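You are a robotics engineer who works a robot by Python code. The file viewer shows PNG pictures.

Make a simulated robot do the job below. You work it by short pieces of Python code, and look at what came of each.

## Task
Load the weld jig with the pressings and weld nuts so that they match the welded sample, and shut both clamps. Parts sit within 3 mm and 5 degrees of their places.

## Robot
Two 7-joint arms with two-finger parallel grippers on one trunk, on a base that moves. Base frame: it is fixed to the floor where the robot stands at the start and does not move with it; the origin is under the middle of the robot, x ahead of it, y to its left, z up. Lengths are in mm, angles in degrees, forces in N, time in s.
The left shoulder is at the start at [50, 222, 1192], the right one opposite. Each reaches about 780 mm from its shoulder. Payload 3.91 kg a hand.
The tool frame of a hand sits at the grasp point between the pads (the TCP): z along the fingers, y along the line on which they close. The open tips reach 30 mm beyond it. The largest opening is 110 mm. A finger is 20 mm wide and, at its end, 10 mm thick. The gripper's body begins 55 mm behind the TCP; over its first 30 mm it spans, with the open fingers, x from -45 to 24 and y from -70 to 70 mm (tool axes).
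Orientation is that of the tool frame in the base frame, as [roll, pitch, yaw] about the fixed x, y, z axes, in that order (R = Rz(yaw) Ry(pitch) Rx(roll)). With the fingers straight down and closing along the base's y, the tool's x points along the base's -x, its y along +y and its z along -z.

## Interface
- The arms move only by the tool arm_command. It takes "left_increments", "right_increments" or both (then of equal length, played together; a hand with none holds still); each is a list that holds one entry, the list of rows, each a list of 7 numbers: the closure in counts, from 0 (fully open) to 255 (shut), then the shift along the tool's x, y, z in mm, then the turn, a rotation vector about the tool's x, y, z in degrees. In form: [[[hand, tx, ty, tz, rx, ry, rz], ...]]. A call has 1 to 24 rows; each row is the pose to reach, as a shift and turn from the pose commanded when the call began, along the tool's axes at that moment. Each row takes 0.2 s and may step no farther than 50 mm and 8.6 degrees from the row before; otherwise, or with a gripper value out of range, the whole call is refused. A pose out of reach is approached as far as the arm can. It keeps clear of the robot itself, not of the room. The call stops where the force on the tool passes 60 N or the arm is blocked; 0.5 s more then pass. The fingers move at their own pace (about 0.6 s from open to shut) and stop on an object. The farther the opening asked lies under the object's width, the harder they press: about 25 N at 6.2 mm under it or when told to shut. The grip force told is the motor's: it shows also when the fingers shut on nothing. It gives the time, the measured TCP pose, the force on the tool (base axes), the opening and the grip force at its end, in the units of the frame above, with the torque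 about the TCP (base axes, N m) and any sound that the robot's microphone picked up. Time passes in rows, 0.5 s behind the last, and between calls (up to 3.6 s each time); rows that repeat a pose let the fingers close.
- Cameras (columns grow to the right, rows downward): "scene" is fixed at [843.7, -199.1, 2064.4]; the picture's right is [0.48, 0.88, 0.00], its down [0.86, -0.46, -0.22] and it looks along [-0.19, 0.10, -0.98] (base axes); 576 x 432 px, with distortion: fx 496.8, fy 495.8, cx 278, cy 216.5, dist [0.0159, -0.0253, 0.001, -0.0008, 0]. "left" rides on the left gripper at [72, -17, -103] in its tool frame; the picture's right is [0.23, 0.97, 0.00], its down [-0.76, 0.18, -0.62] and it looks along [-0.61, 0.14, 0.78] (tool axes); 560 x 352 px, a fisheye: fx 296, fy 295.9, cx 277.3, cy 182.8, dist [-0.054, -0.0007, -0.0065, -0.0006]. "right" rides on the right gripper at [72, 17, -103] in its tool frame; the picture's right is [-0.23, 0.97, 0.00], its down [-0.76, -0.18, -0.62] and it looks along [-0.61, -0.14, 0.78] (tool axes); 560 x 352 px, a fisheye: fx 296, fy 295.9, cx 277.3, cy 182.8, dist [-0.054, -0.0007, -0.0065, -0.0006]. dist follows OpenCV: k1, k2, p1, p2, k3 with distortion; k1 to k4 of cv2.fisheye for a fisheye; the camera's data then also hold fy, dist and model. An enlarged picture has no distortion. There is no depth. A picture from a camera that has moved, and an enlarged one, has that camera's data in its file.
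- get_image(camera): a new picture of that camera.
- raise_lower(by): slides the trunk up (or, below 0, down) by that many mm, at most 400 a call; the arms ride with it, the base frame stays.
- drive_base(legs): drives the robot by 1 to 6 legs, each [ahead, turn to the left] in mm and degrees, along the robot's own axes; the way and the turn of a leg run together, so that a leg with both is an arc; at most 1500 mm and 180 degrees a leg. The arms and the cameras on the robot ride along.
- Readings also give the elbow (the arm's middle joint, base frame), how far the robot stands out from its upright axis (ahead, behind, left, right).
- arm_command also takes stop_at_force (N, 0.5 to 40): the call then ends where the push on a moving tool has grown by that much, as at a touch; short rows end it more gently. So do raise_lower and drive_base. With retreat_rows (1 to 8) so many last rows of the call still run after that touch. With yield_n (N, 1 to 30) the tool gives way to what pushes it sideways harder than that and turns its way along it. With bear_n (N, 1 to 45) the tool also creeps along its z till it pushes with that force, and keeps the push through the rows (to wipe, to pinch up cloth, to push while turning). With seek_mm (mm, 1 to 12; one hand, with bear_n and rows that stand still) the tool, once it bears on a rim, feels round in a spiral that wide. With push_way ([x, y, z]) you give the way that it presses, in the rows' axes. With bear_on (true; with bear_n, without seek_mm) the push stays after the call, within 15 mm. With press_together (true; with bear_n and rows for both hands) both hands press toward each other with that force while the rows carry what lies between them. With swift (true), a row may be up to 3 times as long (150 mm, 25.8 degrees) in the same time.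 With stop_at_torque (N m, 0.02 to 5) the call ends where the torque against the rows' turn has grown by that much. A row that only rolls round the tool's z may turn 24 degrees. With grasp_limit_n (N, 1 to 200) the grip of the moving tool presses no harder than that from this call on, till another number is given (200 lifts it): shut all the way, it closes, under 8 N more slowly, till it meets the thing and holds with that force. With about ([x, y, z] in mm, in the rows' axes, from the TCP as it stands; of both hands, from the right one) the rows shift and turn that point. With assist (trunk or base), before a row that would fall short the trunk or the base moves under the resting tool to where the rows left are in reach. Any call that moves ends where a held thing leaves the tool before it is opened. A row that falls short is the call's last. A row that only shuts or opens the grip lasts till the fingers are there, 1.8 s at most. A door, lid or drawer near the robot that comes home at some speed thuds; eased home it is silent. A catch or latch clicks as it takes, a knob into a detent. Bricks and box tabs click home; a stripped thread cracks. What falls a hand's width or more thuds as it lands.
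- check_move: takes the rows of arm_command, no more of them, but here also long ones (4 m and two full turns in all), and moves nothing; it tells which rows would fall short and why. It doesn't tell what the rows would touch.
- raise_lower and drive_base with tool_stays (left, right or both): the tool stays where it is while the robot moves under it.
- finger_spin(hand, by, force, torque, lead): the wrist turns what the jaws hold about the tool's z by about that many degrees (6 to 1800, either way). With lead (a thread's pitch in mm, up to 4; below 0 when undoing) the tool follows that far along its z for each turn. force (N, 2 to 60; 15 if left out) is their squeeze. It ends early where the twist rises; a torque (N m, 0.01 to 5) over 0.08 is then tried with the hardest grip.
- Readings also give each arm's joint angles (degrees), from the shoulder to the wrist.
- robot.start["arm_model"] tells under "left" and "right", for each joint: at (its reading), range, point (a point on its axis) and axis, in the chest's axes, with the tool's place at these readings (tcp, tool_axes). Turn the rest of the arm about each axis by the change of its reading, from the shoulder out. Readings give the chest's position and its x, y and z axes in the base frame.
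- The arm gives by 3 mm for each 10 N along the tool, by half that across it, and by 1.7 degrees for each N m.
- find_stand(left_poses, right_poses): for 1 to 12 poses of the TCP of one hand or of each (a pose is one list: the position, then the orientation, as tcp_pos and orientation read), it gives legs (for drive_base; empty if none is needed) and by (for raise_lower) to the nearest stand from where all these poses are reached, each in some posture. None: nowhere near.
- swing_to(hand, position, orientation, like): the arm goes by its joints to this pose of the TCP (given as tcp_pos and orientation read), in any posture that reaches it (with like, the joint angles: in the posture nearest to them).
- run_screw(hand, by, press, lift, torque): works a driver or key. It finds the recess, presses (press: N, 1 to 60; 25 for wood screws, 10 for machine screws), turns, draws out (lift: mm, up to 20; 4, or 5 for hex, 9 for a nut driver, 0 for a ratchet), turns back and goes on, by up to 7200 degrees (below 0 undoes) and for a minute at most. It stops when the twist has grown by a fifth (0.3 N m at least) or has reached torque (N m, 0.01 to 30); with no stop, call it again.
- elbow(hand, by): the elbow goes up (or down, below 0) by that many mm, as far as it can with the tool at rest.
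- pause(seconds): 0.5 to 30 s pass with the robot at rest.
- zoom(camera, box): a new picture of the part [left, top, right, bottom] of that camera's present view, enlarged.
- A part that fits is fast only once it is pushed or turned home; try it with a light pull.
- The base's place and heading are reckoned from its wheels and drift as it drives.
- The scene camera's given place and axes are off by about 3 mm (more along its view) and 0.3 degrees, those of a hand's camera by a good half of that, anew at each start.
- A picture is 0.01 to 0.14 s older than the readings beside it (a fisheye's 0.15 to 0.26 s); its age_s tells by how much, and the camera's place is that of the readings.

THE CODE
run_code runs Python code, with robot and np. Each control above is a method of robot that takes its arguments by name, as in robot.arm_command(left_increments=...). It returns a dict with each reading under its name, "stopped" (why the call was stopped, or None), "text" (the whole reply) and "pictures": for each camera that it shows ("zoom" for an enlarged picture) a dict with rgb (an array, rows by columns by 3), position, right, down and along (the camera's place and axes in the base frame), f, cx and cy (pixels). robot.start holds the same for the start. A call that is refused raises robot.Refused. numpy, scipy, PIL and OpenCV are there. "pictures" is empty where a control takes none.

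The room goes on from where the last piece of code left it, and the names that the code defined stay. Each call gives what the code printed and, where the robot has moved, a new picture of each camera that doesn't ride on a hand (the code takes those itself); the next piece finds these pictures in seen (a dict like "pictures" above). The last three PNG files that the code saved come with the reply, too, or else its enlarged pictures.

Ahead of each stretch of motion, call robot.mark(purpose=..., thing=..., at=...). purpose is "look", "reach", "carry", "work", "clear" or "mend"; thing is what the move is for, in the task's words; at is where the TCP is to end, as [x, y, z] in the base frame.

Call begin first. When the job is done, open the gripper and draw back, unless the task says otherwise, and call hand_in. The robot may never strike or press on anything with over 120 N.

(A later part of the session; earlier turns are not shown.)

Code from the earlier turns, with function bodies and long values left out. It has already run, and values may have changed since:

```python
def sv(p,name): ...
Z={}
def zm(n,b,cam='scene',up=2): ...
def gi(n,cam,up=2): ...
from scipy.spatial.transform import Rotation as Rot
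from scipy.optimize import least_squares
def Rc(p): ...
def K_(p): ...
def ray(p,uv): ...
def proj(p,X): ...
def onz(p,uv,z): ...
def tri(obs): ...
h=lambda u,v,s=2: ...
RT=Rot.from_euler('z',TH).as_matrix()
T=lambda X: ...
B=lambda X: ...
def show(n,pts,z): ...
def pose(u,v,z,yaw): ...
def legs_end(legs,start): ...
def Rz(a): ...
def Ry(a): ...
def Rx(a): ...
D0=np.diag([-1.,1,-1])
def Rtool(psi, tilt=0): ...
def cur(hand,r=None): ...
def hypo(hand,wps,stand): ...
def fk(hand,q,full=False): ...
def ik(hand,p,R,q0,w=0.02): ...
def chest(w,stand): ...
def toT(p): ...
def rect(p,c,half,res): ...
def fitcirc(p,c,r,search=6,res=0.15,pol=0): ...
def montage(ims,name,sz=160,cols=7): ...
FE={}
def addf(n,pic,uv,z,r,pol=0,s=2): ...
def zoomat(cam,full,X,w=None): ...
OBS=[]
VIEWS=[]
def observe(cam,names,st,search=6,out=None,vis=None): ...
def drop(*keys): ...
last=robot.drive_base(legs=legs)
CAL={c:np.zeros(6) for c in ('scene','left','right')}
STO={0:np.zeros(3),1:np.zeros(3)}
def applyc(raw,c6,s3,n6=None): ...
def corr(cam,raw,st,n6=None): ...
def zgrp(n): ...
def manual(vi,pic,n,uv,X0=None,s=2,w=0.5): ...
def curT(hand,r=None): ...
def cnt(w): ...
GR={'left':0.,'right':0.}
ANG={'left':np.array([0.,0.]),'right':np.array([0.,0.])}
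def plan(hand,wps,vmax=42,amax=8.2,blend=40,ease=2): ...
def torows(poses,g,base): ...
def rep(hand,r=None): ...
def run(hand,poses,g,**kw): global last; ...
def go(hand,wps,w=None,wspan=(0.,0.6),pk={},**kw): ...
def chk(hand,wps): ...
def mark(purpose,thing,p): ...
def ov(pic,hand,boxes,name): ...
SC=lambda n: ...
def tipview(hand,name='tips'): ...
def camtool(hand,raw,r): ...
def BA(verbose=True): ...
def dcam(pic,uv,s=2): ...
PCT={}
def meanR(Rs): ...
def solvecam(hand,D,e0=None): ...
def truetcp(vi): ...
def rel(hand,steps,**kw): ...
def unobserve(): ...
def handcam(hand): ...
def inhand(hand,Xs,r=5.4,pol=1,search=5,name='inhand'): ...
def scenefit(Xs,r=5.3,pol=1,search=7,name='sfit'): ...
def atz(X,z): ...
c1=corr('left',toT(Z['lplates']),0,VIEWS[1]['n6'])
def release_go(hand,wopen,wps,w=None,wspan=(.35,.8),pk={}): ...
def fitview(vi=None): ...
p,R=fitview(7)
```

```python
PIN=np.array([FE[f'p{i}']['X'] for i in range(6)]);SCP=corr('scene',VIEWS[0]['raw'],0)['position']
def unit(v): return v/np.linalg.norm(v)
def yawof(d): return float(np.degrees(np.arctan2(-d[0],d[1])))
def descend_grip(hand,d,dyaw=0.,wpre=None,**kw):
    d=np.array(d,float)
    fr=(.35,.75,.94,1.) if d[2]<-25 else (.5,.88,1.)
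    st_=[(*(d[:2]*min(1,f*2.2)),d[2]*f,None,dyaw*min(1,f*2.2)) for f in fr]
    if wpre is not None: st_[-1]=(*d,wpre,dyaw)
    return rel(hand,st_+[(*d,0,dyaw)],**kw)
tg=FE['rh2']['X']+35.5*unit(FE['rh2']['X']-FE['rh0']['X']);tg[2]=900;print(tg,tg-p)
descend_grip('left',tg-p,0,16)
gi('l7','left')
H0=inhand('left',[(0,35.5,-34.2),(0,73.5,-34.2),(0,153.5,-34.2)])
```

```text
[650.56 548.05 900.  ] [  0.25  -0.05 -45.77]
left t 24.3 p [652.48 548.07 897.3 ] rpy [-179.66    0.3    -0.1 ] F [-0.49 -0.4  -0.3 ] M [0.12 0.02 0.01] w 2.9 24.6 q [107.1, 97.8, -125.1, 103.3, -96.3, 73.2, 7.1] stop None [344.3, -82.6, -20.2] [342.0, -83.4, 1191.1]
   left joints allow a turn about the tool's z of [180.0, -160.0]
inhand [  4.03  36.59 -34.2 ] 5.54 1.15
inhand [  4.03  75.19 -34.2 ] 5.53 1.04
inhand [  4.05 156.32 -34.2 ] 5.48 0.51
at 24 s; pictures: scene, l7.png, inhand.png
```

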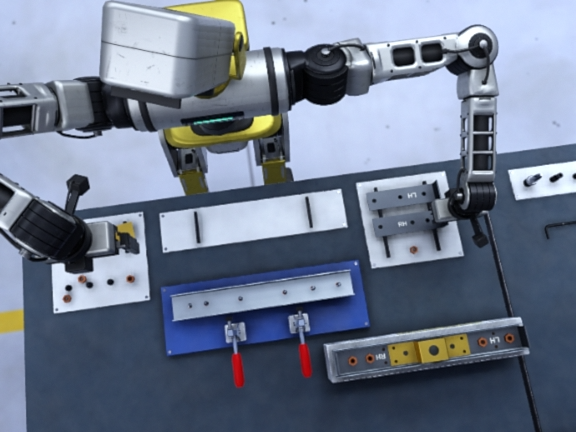

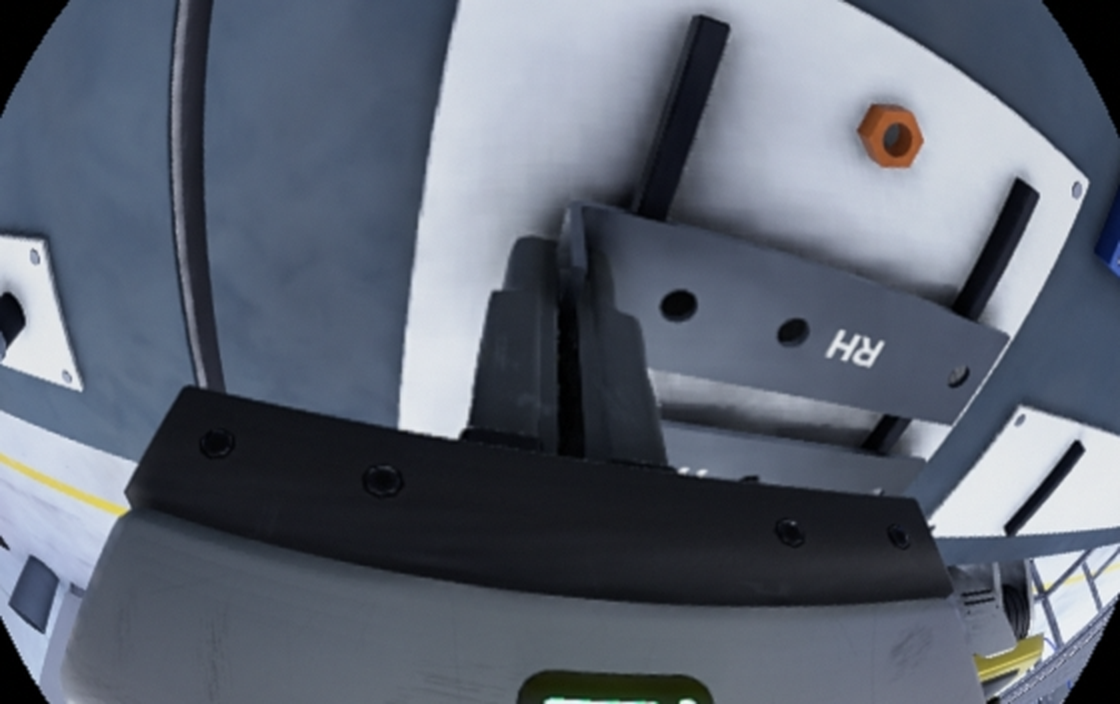

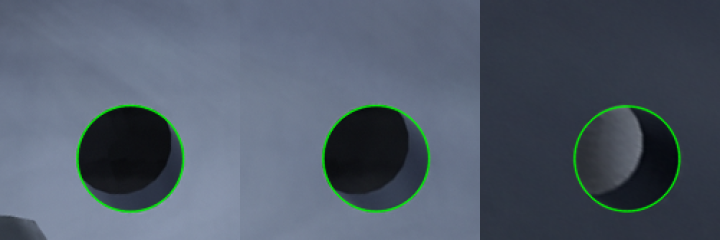

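```python
stand=(350,42,0.3,-1)
q0=np.array(last['right_joint angles'])
qt,e=ik('right',*chest((612,-292,1000,7.6),stand),np.array([100,85,-95,138,92,-90,35.]));print(qt,e)
for t in np.linspace(0,1,11):
    p_,R_,pts=fk('right',q0+(qt-q0)*t,True);print(round(t,1),(p_+[350,42,1191]).round(0),R_[:,2],(pts[3]+[350,42,1191]).round(0))
q=qt
for w in [(588,-292,945,7.6),(588,-292,909,7.6),(680,-200,1010,4),(780,89,1000,0),(780,89,940,0),(697,-222,890,0),(780,207,960,0),(780,207,924,0),(722,-377,884,30),(780,-81,924,0),(940,14,935,0,30),(855,14,1015,0,45)]:
    q,e=ik('right',*chest(w,stand),q);print(w,q.round(0),round(e,1),fk('right',q,True)[2][3].round(0))
```

```text
[ 97.45  96.09 -97.35 139.83  89.54 -90.64  36.5 ] 0.0014351467564617032
0.0 [ 689. -177. 1229.] [ 0.  0. -1.] [ 491. -386. 1387.]
0.1 [ 684. -237. 1223.] [ 0.04 -0.07 -1.  ] [ 450. -402. 1384.]
0.2 [ 670. -289. 1210.] [ 0.06 -0.1  -0.99] [ 412. -417. 1372.]
0.3 [ 652. -330. 1189.] [ 0.06 -0.11 -0.99] [ 380. -431. 1351.]
0.4 [ 634. -357. 1161.] [ 0.05 -0.09 -0.99] [ 357. -443. 1325.]
0.5 [ 621. -369. 1128.] [ 0.03 -0.06 -1.  ] [ 343. -454. 1295.]
0.6 [ 612. -368. 1094.] [ 0.02 -0.02 -1.  ] [ 338. -463. 1265.]
0.7 [ 609. -356. 1062.] [ 0.01  0.01 -1.  ] [ 341. -469. 1236.]
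0.8 [ 609. -336. 1036.] [ 0.    0.03 -1.  ] [ 353. -474. 1213.]
0.9 [ 610. -314. 1015.] [-0.    0.02 -1.  ] [ 369. -477. 1196.]
1.0 [ 610. -293. 1000.] [-0.  0. -1.] [ 389. -478. 1187.]
(588, -292, 945, 7.6) [  91.   99. -107.  142.   78.  -81.   36.] 3.1 [  21. -519.   -7.]
(588, -292, 909, 7.6) [  87.   97. -112.  140.   70.  -74.   39.] 0.0 [  31. -520.   -7.]
(680, -200, 1010, 4) [ 101.   68. -100.  131.   93.  -87.   59.] 0.0 [ 179. -490.   21.]
(780, 89, 1000, 0) [ 95.   5. -96.  83.  96. -85.  78.] 0.0 [ 347. -231.   23.]
(780, 89, 940, 0) [  89.    5. -101.   82.   91.  -79.   78.] 0.0 [ 348. -227.   -8.]
(697, -222, 890, 0) [  88.   66. -111.  122.   76.  -71.   59.] 0.0 [ 188. -487.  -13.]
(780, 207, 960, 0) [ 88. -20. -96.  52.  92. -84.  72.] 0.0 [ 324. -104.  -13.]
(780, 207, 924, 0) [ 84. -20. -99.  50.  90. -81.  72.] 0.0 [ 320. -100.  -33.]
(722, -377, 884, 30) [  82.   81. -104.  103.   83.  -69.   -6.] 0.0 [ 116. -513.  -14.]
(780, -81, 924, 0) [ 85.  36. -99. 102.  84. -80.  68.] 0.0 [ 303. -379.  -24.]
(940, 14, 935, 0, 30) [  86.   13. -102.   74.   60.  -65.   72.] 0.0 [ 344. -268.  -26.]
(855, 14, 1015, 0, 45) [  92.   21. -101.  108.   43.  -81.   95.] 0.0 [ 334. -312.    8.]
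at 24 s; pictures: none, as the robot has not moved
```

```python
w=(598,-291,970,7.6)
qt,e=ik('right',*chest(w,stand),np.array([97,96,-104,140,86,-88,35.]));print(qt,e)
mark('reach','yellow bridge pressing',w)
last=robot.swing_to(hand='right',position=[float(x) for x in B(w[:3])],orientation=[float(x) for x in Rot.from_matrix(RT@Rtool(w[3])).as_euler('xyz',degrees=True)],like=[float(x) for x in qt])
ANG['right']=np.array([7.6,0]);rep('right');rep('left')
gi('r2','right')
chk('right',[(588,-292,945,7.6),(588,-292,905,7.6),(590,-292,950,7.6),(680,-200,1010,4),(780,89,1000,0),(780,89,935,0)])
```

```text
[  96.74   98.44 -104.67  142.     83.11  -85.88   36.64] 0.3888412697182407
right t 29.1 p [ 598.15 -291.46  970.4 ] rpy [ 7.34  0.19 -0.12] F [ 0.33 -0.3  -0.2 ] M [-0.04  0.   -0.04] w 110.0 0.1 q [90.2, 98.4, -98.7, 142.1, 83.3, -85.0, 37.0] stop None [344.3, -82.6, -20.2] [342.0, -83.5, 1190.7]
left t 29.1 p [651.86 546.88 897.  ] rpy [-179.66    0.3    -0.  ] F [-0.19 -0.07  0.  ] M [0.07 0.01 0.02] w 2.9 25.2 q [106.8, 97.7, -124.7, 103.5, -96.5, 73.2, 7.4] stop None [344.3, -82.6, -20.2] [342.0, -83.5, 1190.7]
every row is in reach
at 29 s; pictures: scene, r2.png
```

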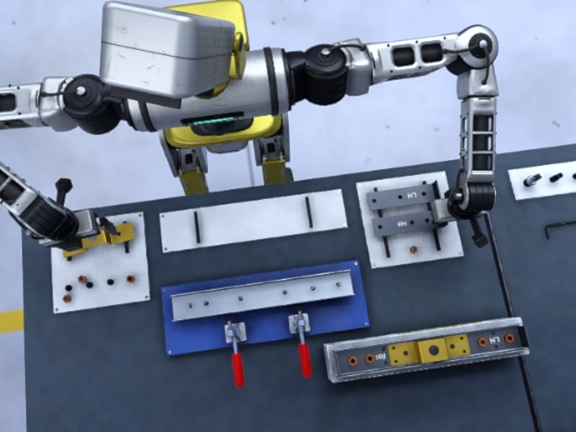

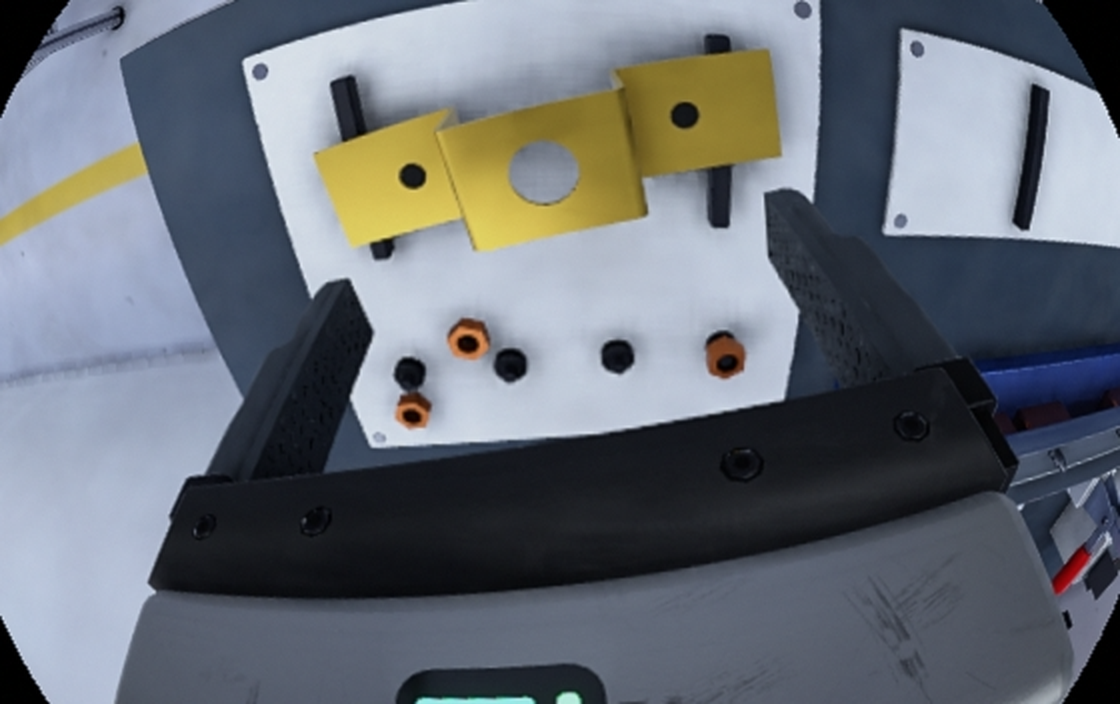

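```python
mark('carry','RH end pressing',(777.4,-117.5,925))
go('left',[(652,547,985,180),(695,200,1015,84),(772,-112,1000,2),(777.4,-118,954,0.2)],pk=dict(blend=45,vmax=46,amax=8.4))
gi('l8','left')
H1=inhand('left',[(3,36.3,-32.2),(3,74.4,-32.2),(3,154.3,-32.2)],name=None)
Y=scenefit(atz(PIN[[0,1,2]],923))
zm('hov',[150,230,300,350]);
```

```text
left t 32.2 p [ 693.91  212.41 1013.5 ] rpy [87.54 -0.3   0.09] F [ 0.34  1.09 -1.6 ] M [-0.   -0.13 -0.03] w 2.9 24.8 q [108.6, 49.5, -108.2, 126.7, -82.9, 79.7, -18.2] stop None [344.3, -82.6, -20.2] [342.1, -83.3, 1190.6]
   left joints allow a turn about the tool's z of [150.0, -190.0]
left t 35.1 p [ 777.55 -116.81  957.  ] rpy [ 0.14 -0.1  -0.5 ] F [-0.15 -0.16 -2.9 ] M [-0.17 -0.01  0.02] w 2.9 25.1 q [90.2, -19.1, -101.1, 54.6, -83.3, 80.6, -107.1] stop None [344.3, -82.5, -20.2] [342.1, -83.5, 1191.0]
   left joints allow a turn about the tool's z of [60.0, -280.0]
inhand [  2.82  35.81 -32.2 ] 5.54 0.45
inhand [  2.85  73.87 -32.2 ] 5.5 0.57
inhand [  2.84 153.71 -32.2 ] 5.42 0.53
scene [772.37 -79.62 923.  ] [-8.04  1.69  0.  ] 4.99 0.38
scene [781.23 -42.9  923.  ] [0.91 0.44 0.  ] 5.38 0.86
scene [780.93  37.33 923.  ] [0.92 0.63 0.  ] 5.45 0.72
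hov 1801.0 479.7 -49.1 (435, 576, 3)
at 35 s; pictures: scene, l8.png, sfit.png, hov.png
```

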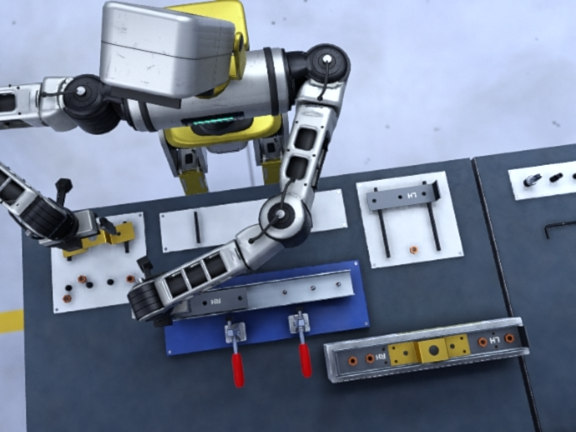

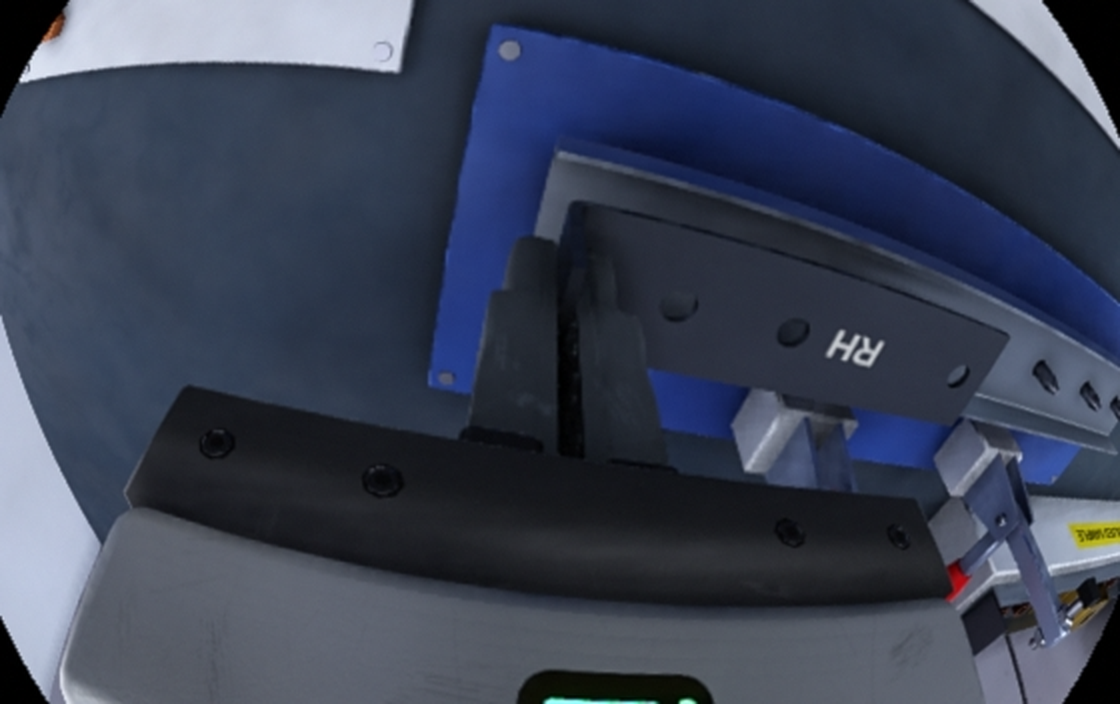

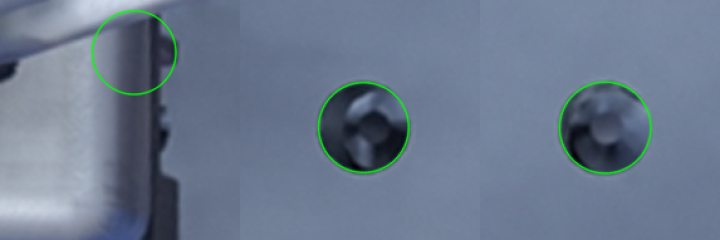

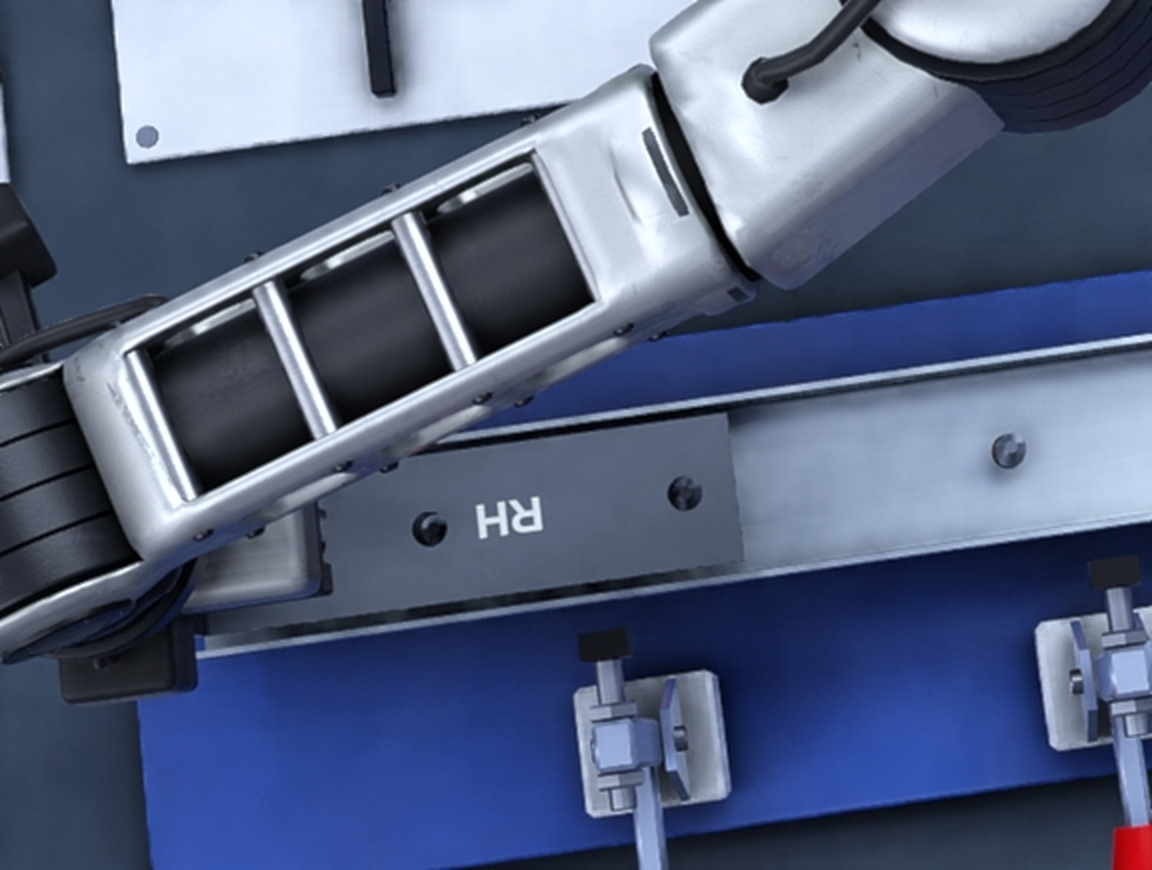

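```python
def lower(hand,du,dv,depth,rot=0.,force=6,over=4):
    ds=[3]+list(np.arange(7,depth-4,4.8))+list(np.arange(depth-3,depth+over+.1,1.75))
    return rel(hand,[(du,dv,-d,None,rot) for d in ds],stop_at_force=force)
_run=run
def run(hand,poses,g,**kw):
    global last
    base=curT(hand);nc=(len(poses)+23)//24;sz=-(-len(poses)//nc)
    for i in range(0,len(poses),sz):
        last=robot.arm_command(**{hand+'_increments':[torows(poses[i:i+sz],g[i:i+sz],base)]},**kw)
        base=poses[i:i+sz][-1];GR[hand]=g[i:i+sz][-1];rep(hand)
        if last['stopped']: return False
    return True
lower('left',-.9,-1.0,31.5,[.4,0,0],over=5)
gi('l9','left')
observe('left',['sj0','sj1','sr3'],1,4);p,R=fitview()
zm('hov',[150,230,300,350]);
```

```text
left t 38.0 p [ 776.74 -118.93  924.3 ] rpy [ 0.14 -0.2   0.1 ] F [-0.43  0.59 -0.2 ] M [-0.14 -0.02  0.01] w 2.9 25.3 q [86.7, -20.7, -103.5, 52.0, -85.0, 78.5, -107.6] stop stopped in row 11 (left hand): the force on the tool changed by as much as was asked; the commanded pose now lies on the row's line, as far along as the tool got [344.3, -82.5, -20.2] [342.0, -83.4, 1190.9]
   left joints allow a turn about the tool's z of [60.0, -280.0]
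   stopped in row 11 (left hand) the force on the tool changed by as much as was asked; the commanded pose now lies on the row's line, as far along as the tool got
9 sj0 [ 732.83 -142.77  863.36] [-0.74  0.8 ] 3.75 0.63
9 sj1 [ 874.54 -147.1   863.36] [-3.07 -4.19] 3.89 0.41
9 sr3 [ 741.71 -189.12  852.85] [-1.09  0.35] 3.86 0.66
n6 [-0.09 -0.14  2.74  0.01 -0.01  0.84] {'sj0': 1.03, 'sj1': 1.94, 'sr3': 0.26}
true tcp [ 775.79 -116.54  929.46] [ 1.08 -0.21  0.31]
hov 1801.0 479.7 -49.1 (435, 576, 3)
at 38 s; pictures: scene, l9.png, obs_left.png, hov.png
```

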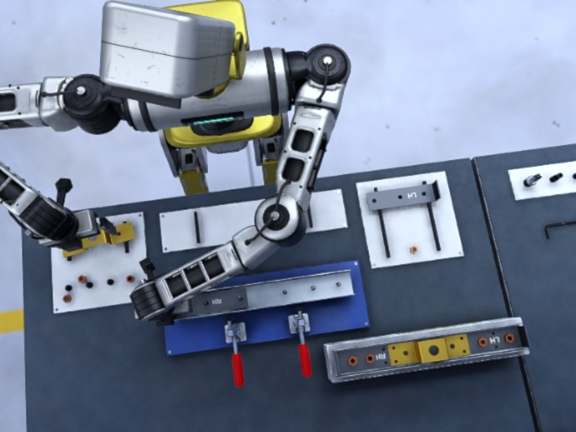

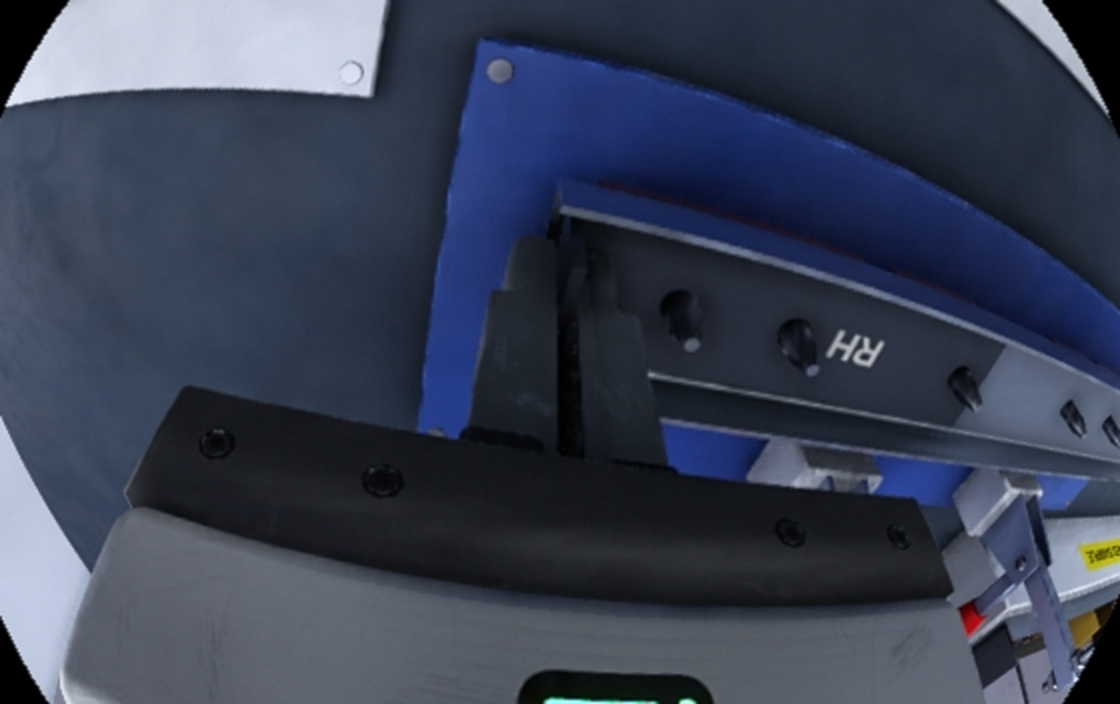

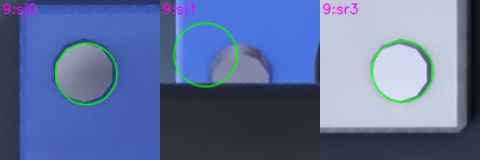

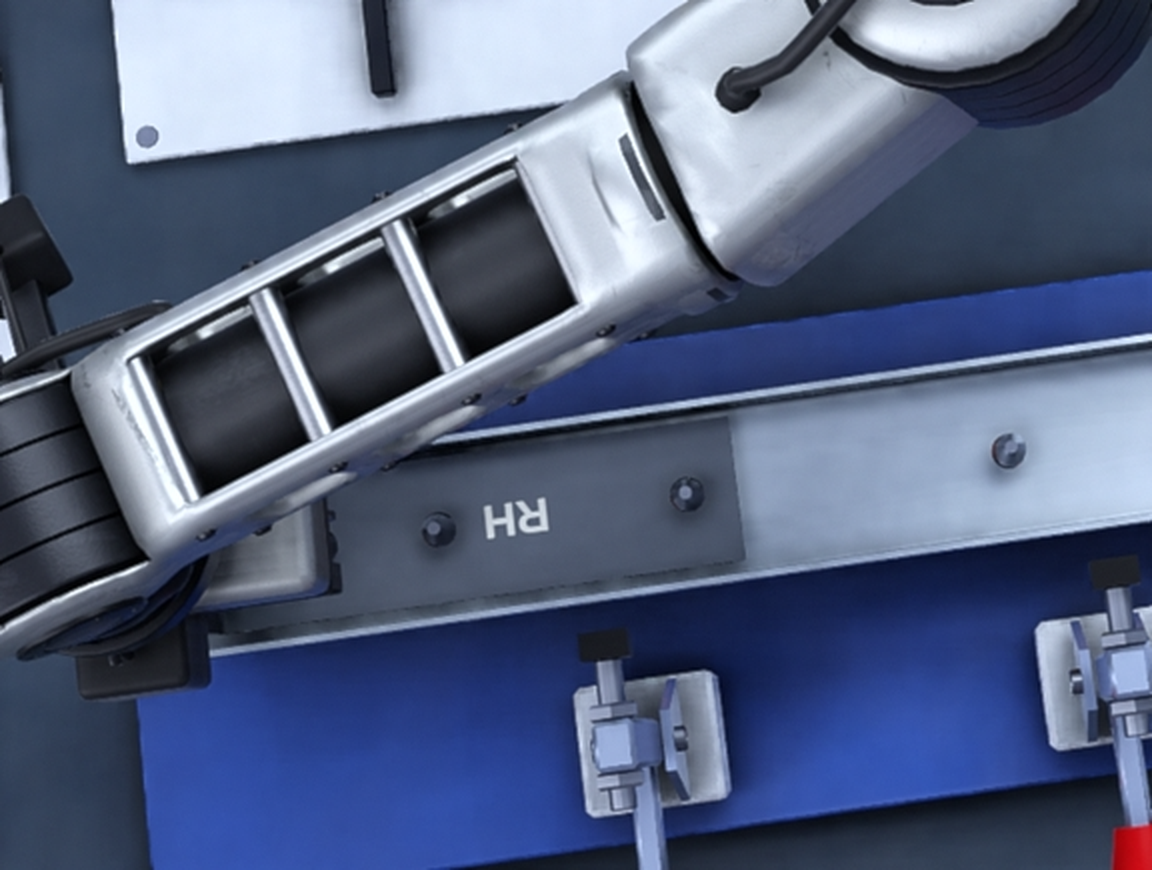

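```python
unobserve()
Hp=inhand('left',[(3,36.3,-14.7),(3,74.4,-14.7)],r=2,pol=-1,search=3,name=None)
assert abs(Hp[1][1]-Hp[0][1]-38)<.9
mark('clear','RH end pressing',(776,-117,985))
rel('left',[(0,0,0,16),(0,0,14),(0,1,42),(-3,6,72)])
mark('reach','LH end pressing',(582.6,545.6,900))
go('left',[(690,200,1020,88),(583,540,985,176),(582,545.6,945,180.5)],w=26,pk=dict(blend=40,vmax=48,amax=8.5,ease=1.3))
gi('l10','left')
observe('left',['lh0','lh1','lh2','sl0','sl2','sc3','sc2'],1,5);p,R=fitview()
```

```text
inhand [  3.1   36.32 -14.7 ] 1.97 1.02
inhand [  3.14  74.2  -14.7 ] 1.97 0.91
left t 39.3 p [ 774.03 -111.94  997.2 ] rpy [ 0.14 -0.3   0.  ] F [-0.94 -0.35 -0.6 ] M [0.02 0.06 0.01] w 15.6 0.0 q [94.7, -17.5, -98.1, 57.8, -81.4, 84.5, -105.5] stop None [344.3, -82.5, -20.2] [342.1, -83.5, 1191.0]
   left joints allow a turn about the tool's z of [60.0, -280.0]
left t 44.4 p [579.9  546.95 946.7 ] rpy [-179.16    0.2    -0.1 ] F [-0.69 -0.15  0.7 ] M [ 0.02 -0.02 -0.02] w 24.9 0.0 q [110.8, 116.4, -114.3, 117.0, -100.6, 89.4, 3.1] stop None [344.3, -82.6, -20.2] [343.3, -82.3, 1192.8]
   left joints allow a turn about the tool's z of [170.0, -170.0]
9 lh0 [585.83 392.59 865.81] [1.58 0.54] 5.37 0.66
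9 lh1 [584.46 457.53 865.81] [ 0.82 -0.51] 5.36 0.97
9 lh2 [583.32 516.63 865.81] [ 0.32 -1.43] 5.35 1.05
9 sl0 [539.23 365.8  852.85] [2.26 0.04] 3.91 1.03
9 sl2 [536.67 576.96 852.85] [ 0.41 -2.74] 3.85 0.82
9 sc3 [632.73 311.74 852.85] [1.57 1.66] 3.89 0.98
9 sc2 [549.81 310.59 852.85] [2.59 0.77] 3.94 1.0
n6 [ 0.95  1.44  2.57  0.   -0.01 -0.5 ] {'lh0': 0.17, 'lh1': 0.12, 'lh2': 0.1, 'sl0': 0.05, 'sl2': 0.1, 'sc3': 0.06, 'sc2': 0.08}
true tcp [581.44 548.1  949.88] [-179.57    0.11   -0.09]
at 44 s; pictures: scene, l10.png, obs_left.png
```

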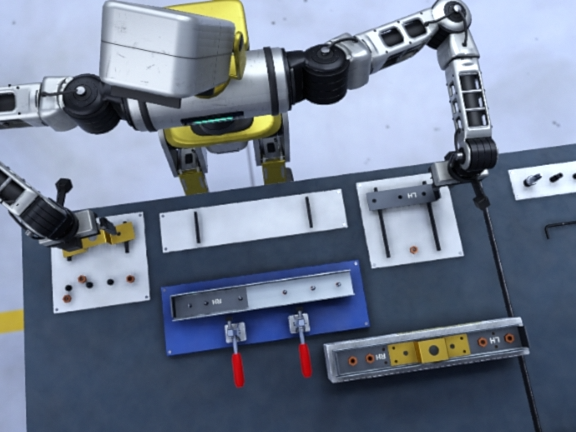

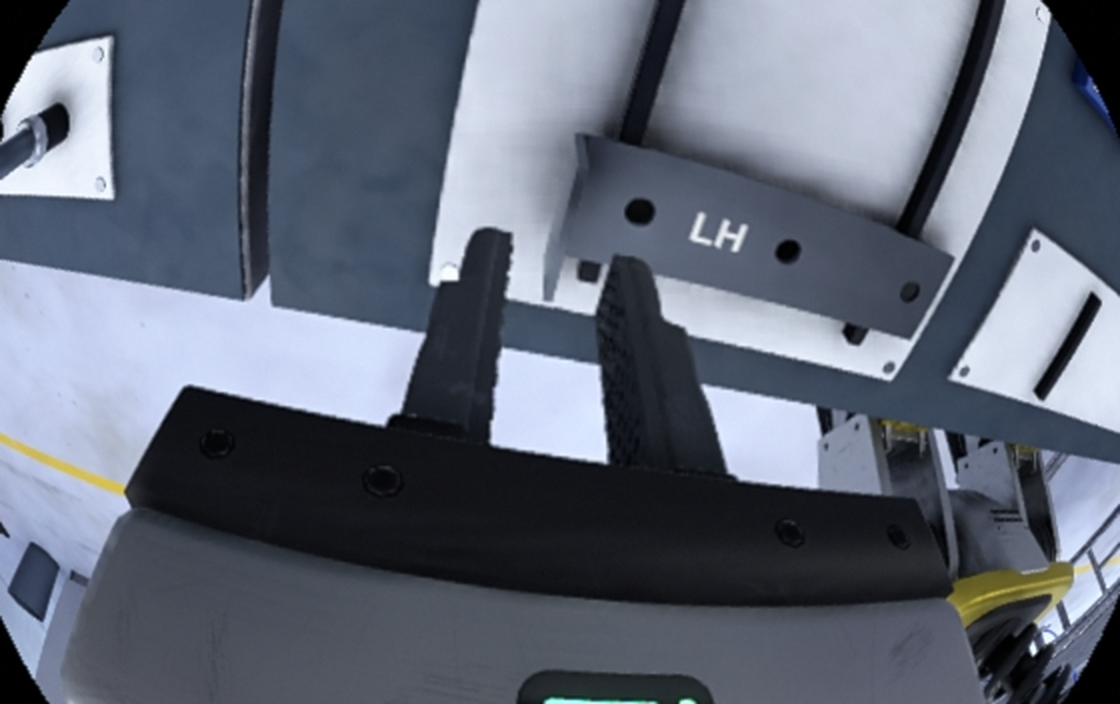

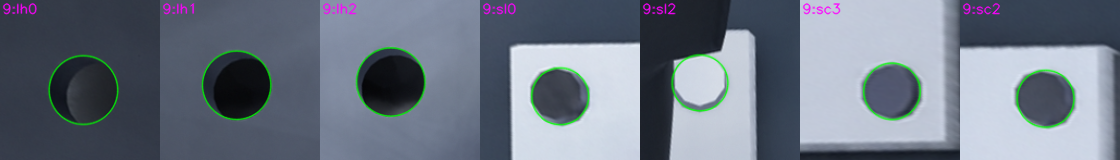

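```python
tg=FE['lh2']['X']+27.5*unit(FE['lh2']['X']-FE['lh0']['X']);tg[2]=900.5;print(tg,tg-p)
descend_grip('left',tg-p+[-.7,0,0],0.1,16)
H0=inhand('left',[(0,27.5,-34.2),(0,87.5,-34.2),(0,153.5,-34.2)])
def rescale(hand,H,L):
    c=D0@PCT[hand];return c+(H-c)*L/np.linalg.norm(H[-1]-H[0])
H0=rescale('left',H0,126);print(H0)
```

```text
[582.73 545.55 900.5 ] [  1.29  -2.55 -49.38]
left t 45.7 p [580.89 543.16 896.8 ] rpy [-179.26    0.3    -0.  ] F [-0.36 -0.46  0.4 ] M [-0.05 -0.05 -0.04] w 2.7 24.6 q [109.3, 114.6, -123.4, 115.1, -104.1, 79.5, 4.5] stop None [344.3, -82.6, -20.2] [342.6, -82.4, 1192.6]
   left joints allow a turn about the tool's z of [170.0, -170.0]
inhand [  0.39  26.8  -34.2 ] 5.53 0.83
inhand [  0.74  87.83 -34.2 ] 5.55 0.97
inhand [  1.22 155.55 -34.2 ] 5.32 0.41
[[ -1.21  25.85 -31.26]
 [ -0.86  85.58 -31.26]
 [ -0.39 151.85 -31.26]]
at 46 s; pictures: scene, inhand.png
```

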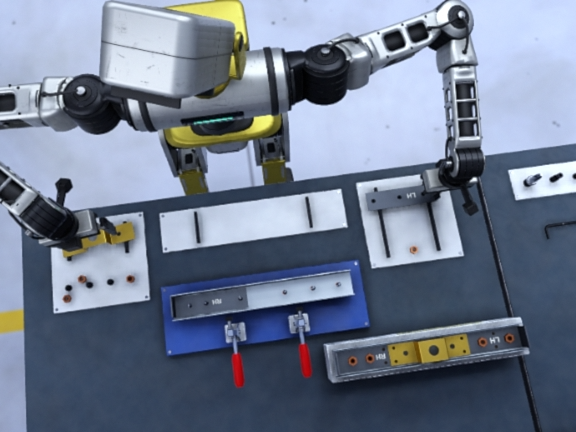

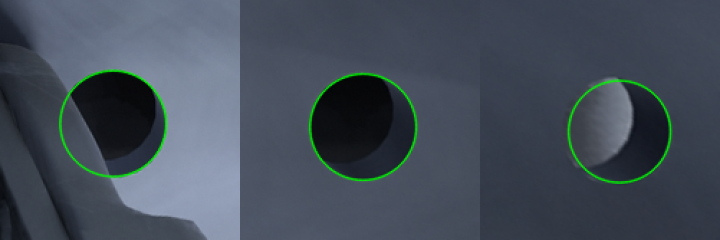

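```python
c4=corr('right',toT(Z['rclamp']),1,VIEWS[4]['n6'])
print('nut',tri([(c4,h(606,792)),(SC('samR'),h(392,436))]),tri([(c4,h(743,767)),(SC('samR'),h(600,405))]))
print('tab',tri([(c4,h(574,793)),(SC('samR'),h(195,337))]))
print('stand',tri([(c4,h(458,697)),(SC('samR'),h(78,250))]))
chk('left',[(582,545,985,180),(770,305,1000,180),(779,293,954,180),(779,293,920,180)])
```

```text
nut (array([949.49, 264.4 , 940.78]), [0.0, 0.0]) (array([949.2 , 302.7 , 940.47]), [0.1, 0.1])
tab (array([926.57, 228.99, 965.51]), [0.5, 0.5])
stand (array([909.65, 214.48, 931.43]), [0.5, 0.5])
every row is in reach
at 46 s; pictures: scene
```

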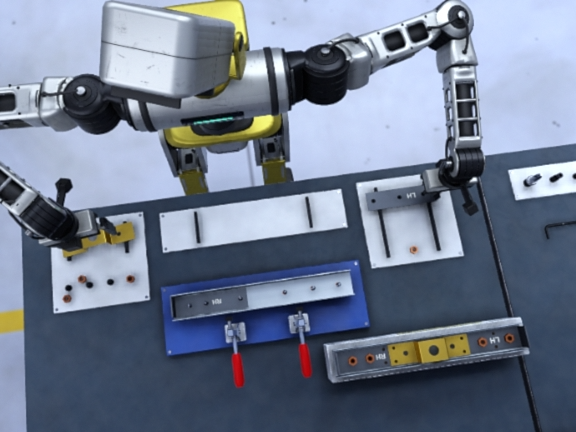

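```python
_plan=plan
def plan(hand,wps,soft=True,**k):
    poses,a=_plan(hand,wps,**k)
    if soft and len(poses)>1 and len(poses)%24!=0:
        (p1,R1),(p2,R2)=poses[-2],poses[-1];L=np.linalg.norm(p2-p1)
        if L>4: poses.insert(-1,(p2+(p1-p2)*1.5/L,R2))
    return poses,a
mark('carry','LH end pressing',(778.5,293,925))
go('left',[(582,543,985,180.5),(776,298,1000,180.4),(778.5,293,954,180.4)],pk=dict(blend=45,vmax=44))
gi('l11','left')
H1=inhand('left',[(-.5,26,-32),(-.5,86,-32),(-.5,152,-32)],name=None);print(rescale('left',H1,126))
Y=scenefit(atz(PIN[[3,4]],922))
zm('hov',[250,230,400,350]);
```

```text
left t 48.7 p [779.58 291.5  955.1 ] rpy [-179.56   -0.2     0.3 ] F [-0.67  0.93 -2.  ] M [ 0.13  0.02 -0.01] w 2.8 25.2 q [102.1, 53.0, -114.6, 106.3, -87.5, 73.9, 51.5] stop None [344.3, -82.5, -20.2] [342.9, -82.3, 1193.1]
   left joints allow a turn about the tool's z of [220.0, -120.0]
inhand [ -1.18  27.66 -32.  ] 5.52 0.64
inhand [ -1.12  87.59 -32.  ] 5.46 0.7
inhand [ -1.04 153.38 -32.  ] 5.39 0.67
[[ -1.02  27.76 -32.3 ]
 [ -0.96  87.83 -32.3 ]
 [ -0.87 153.76 -32.3 ]]
scene [783.16 139.64 922.  ] [ 3.52 -1.    0.  ] 5.35 0.97
scene [782.47 205.78 922.  ] [ 3.   -0.88  0.  ] 5.31 1.04
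hov 1801.0 117.6 -49.1 (435, 576, 3)
at 49 s; pictures: scene, l11.png, sfit.png, hov.png
```

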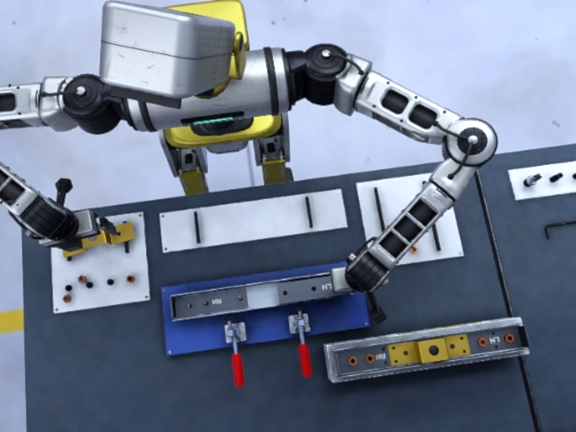

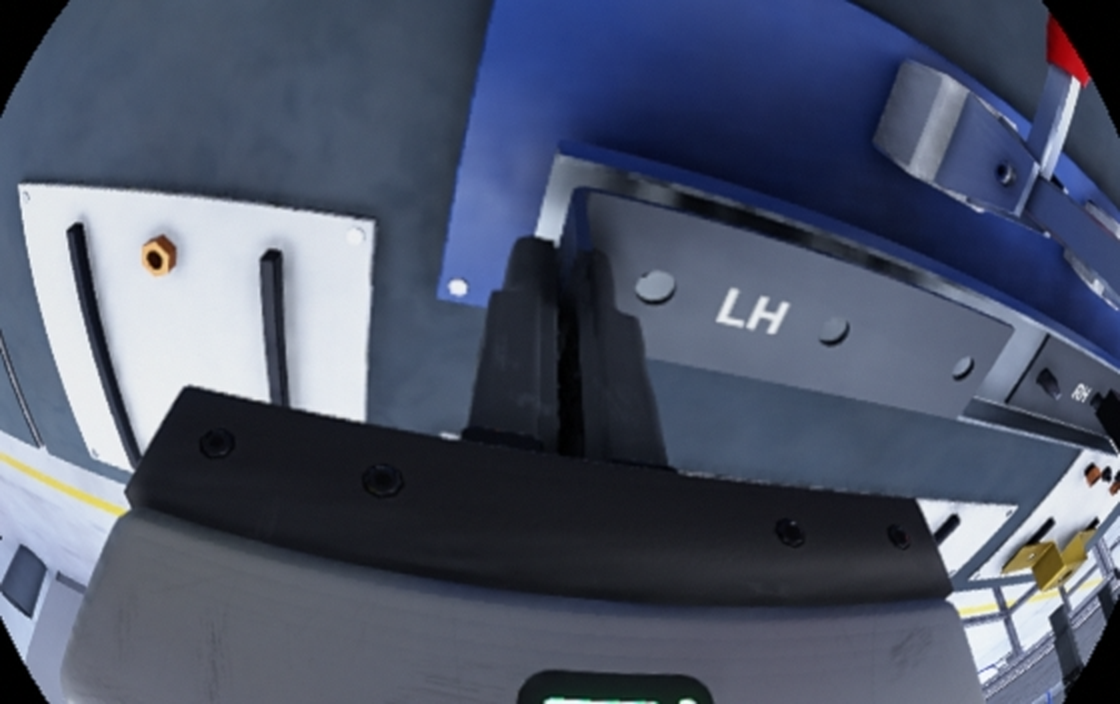

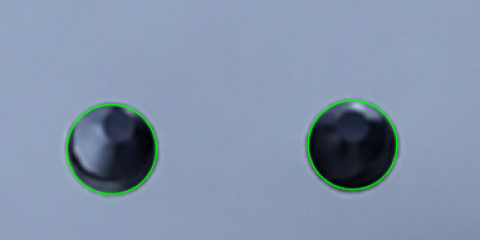

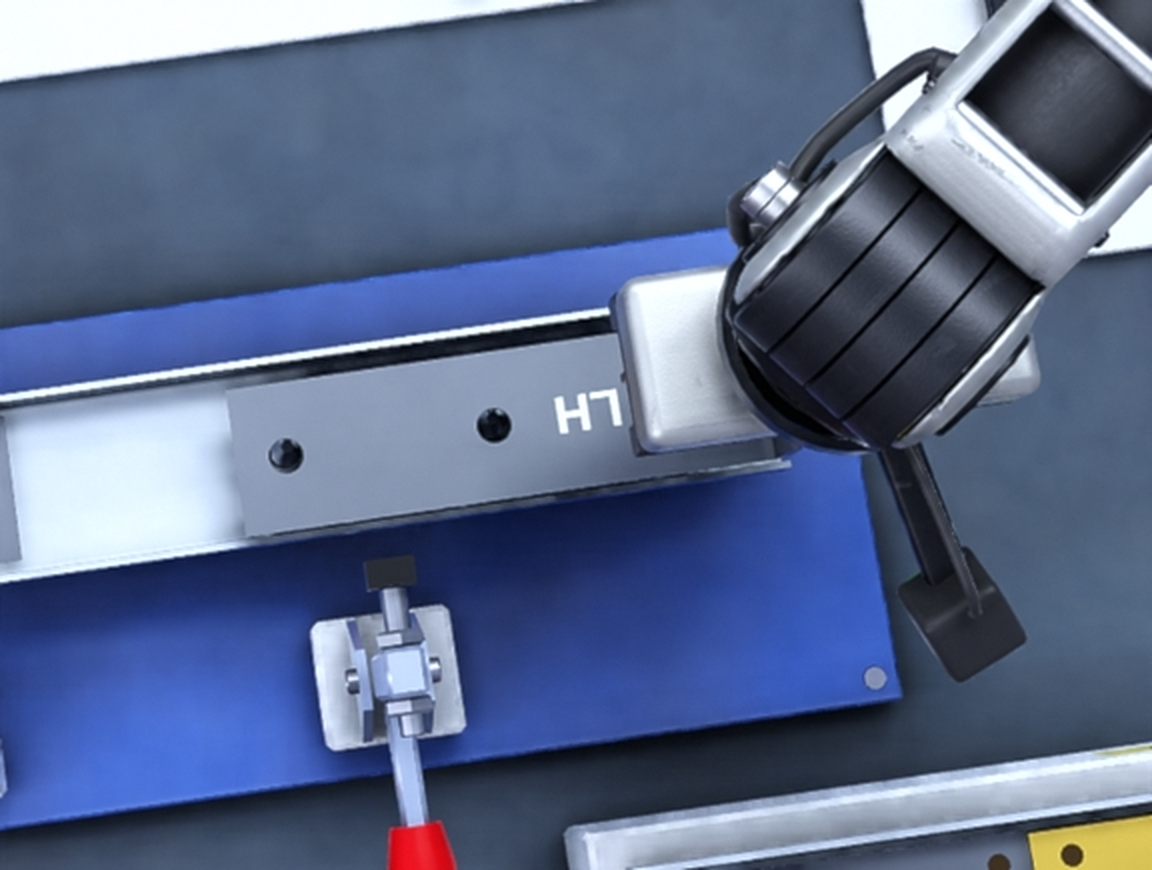

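```python
lower('left',-2.5,1.15,30,[-.35,0,-.35],over=5)
gi('l12','left')
Hp=inhand('left',[(-1,27.7,-14.7),(-1,87.7,-14.7)],r=2,pol=0,search=3)
zm('hov',[250,230,400,350]);
```

```text
left t 51.4 p [778.2  292.91 925.1 ] rpy [179.94   0.1   -0.1 ] F [0.06 0.98 0.6 ] M [0.09 0.02 0.  ] w 2.8 25.2 q [98.3, 52.9, -115.5, 105.5, -90.1, 70.4, 51.1] stop stopped in row 10 (left hand): the force on the tool changed by as much as was asked; the commanded pose now lies on the row's line, as far along as the tool got [344.3, -82.6, -20.2] [342.7, -82.4, 1193.1]
   left joints allow a turn about the tool's z of [220.0, -120.0]
   stopped in row 10 (left hand) the force on the tool changed by as much as was asked; the commanded pose now lies on the row's line, as far along as the tool got
inhand [ -1.2   27.84 -14.7 ] 1.96 1.09
inhand [ -1.37  87.63 -14.7 ] 1.99 1.18
hov 1801.0 117.6 -49.1 (435, 576, 3)
at 51 s; pictures: scene, l12.png, inhand.png, hov.png
```

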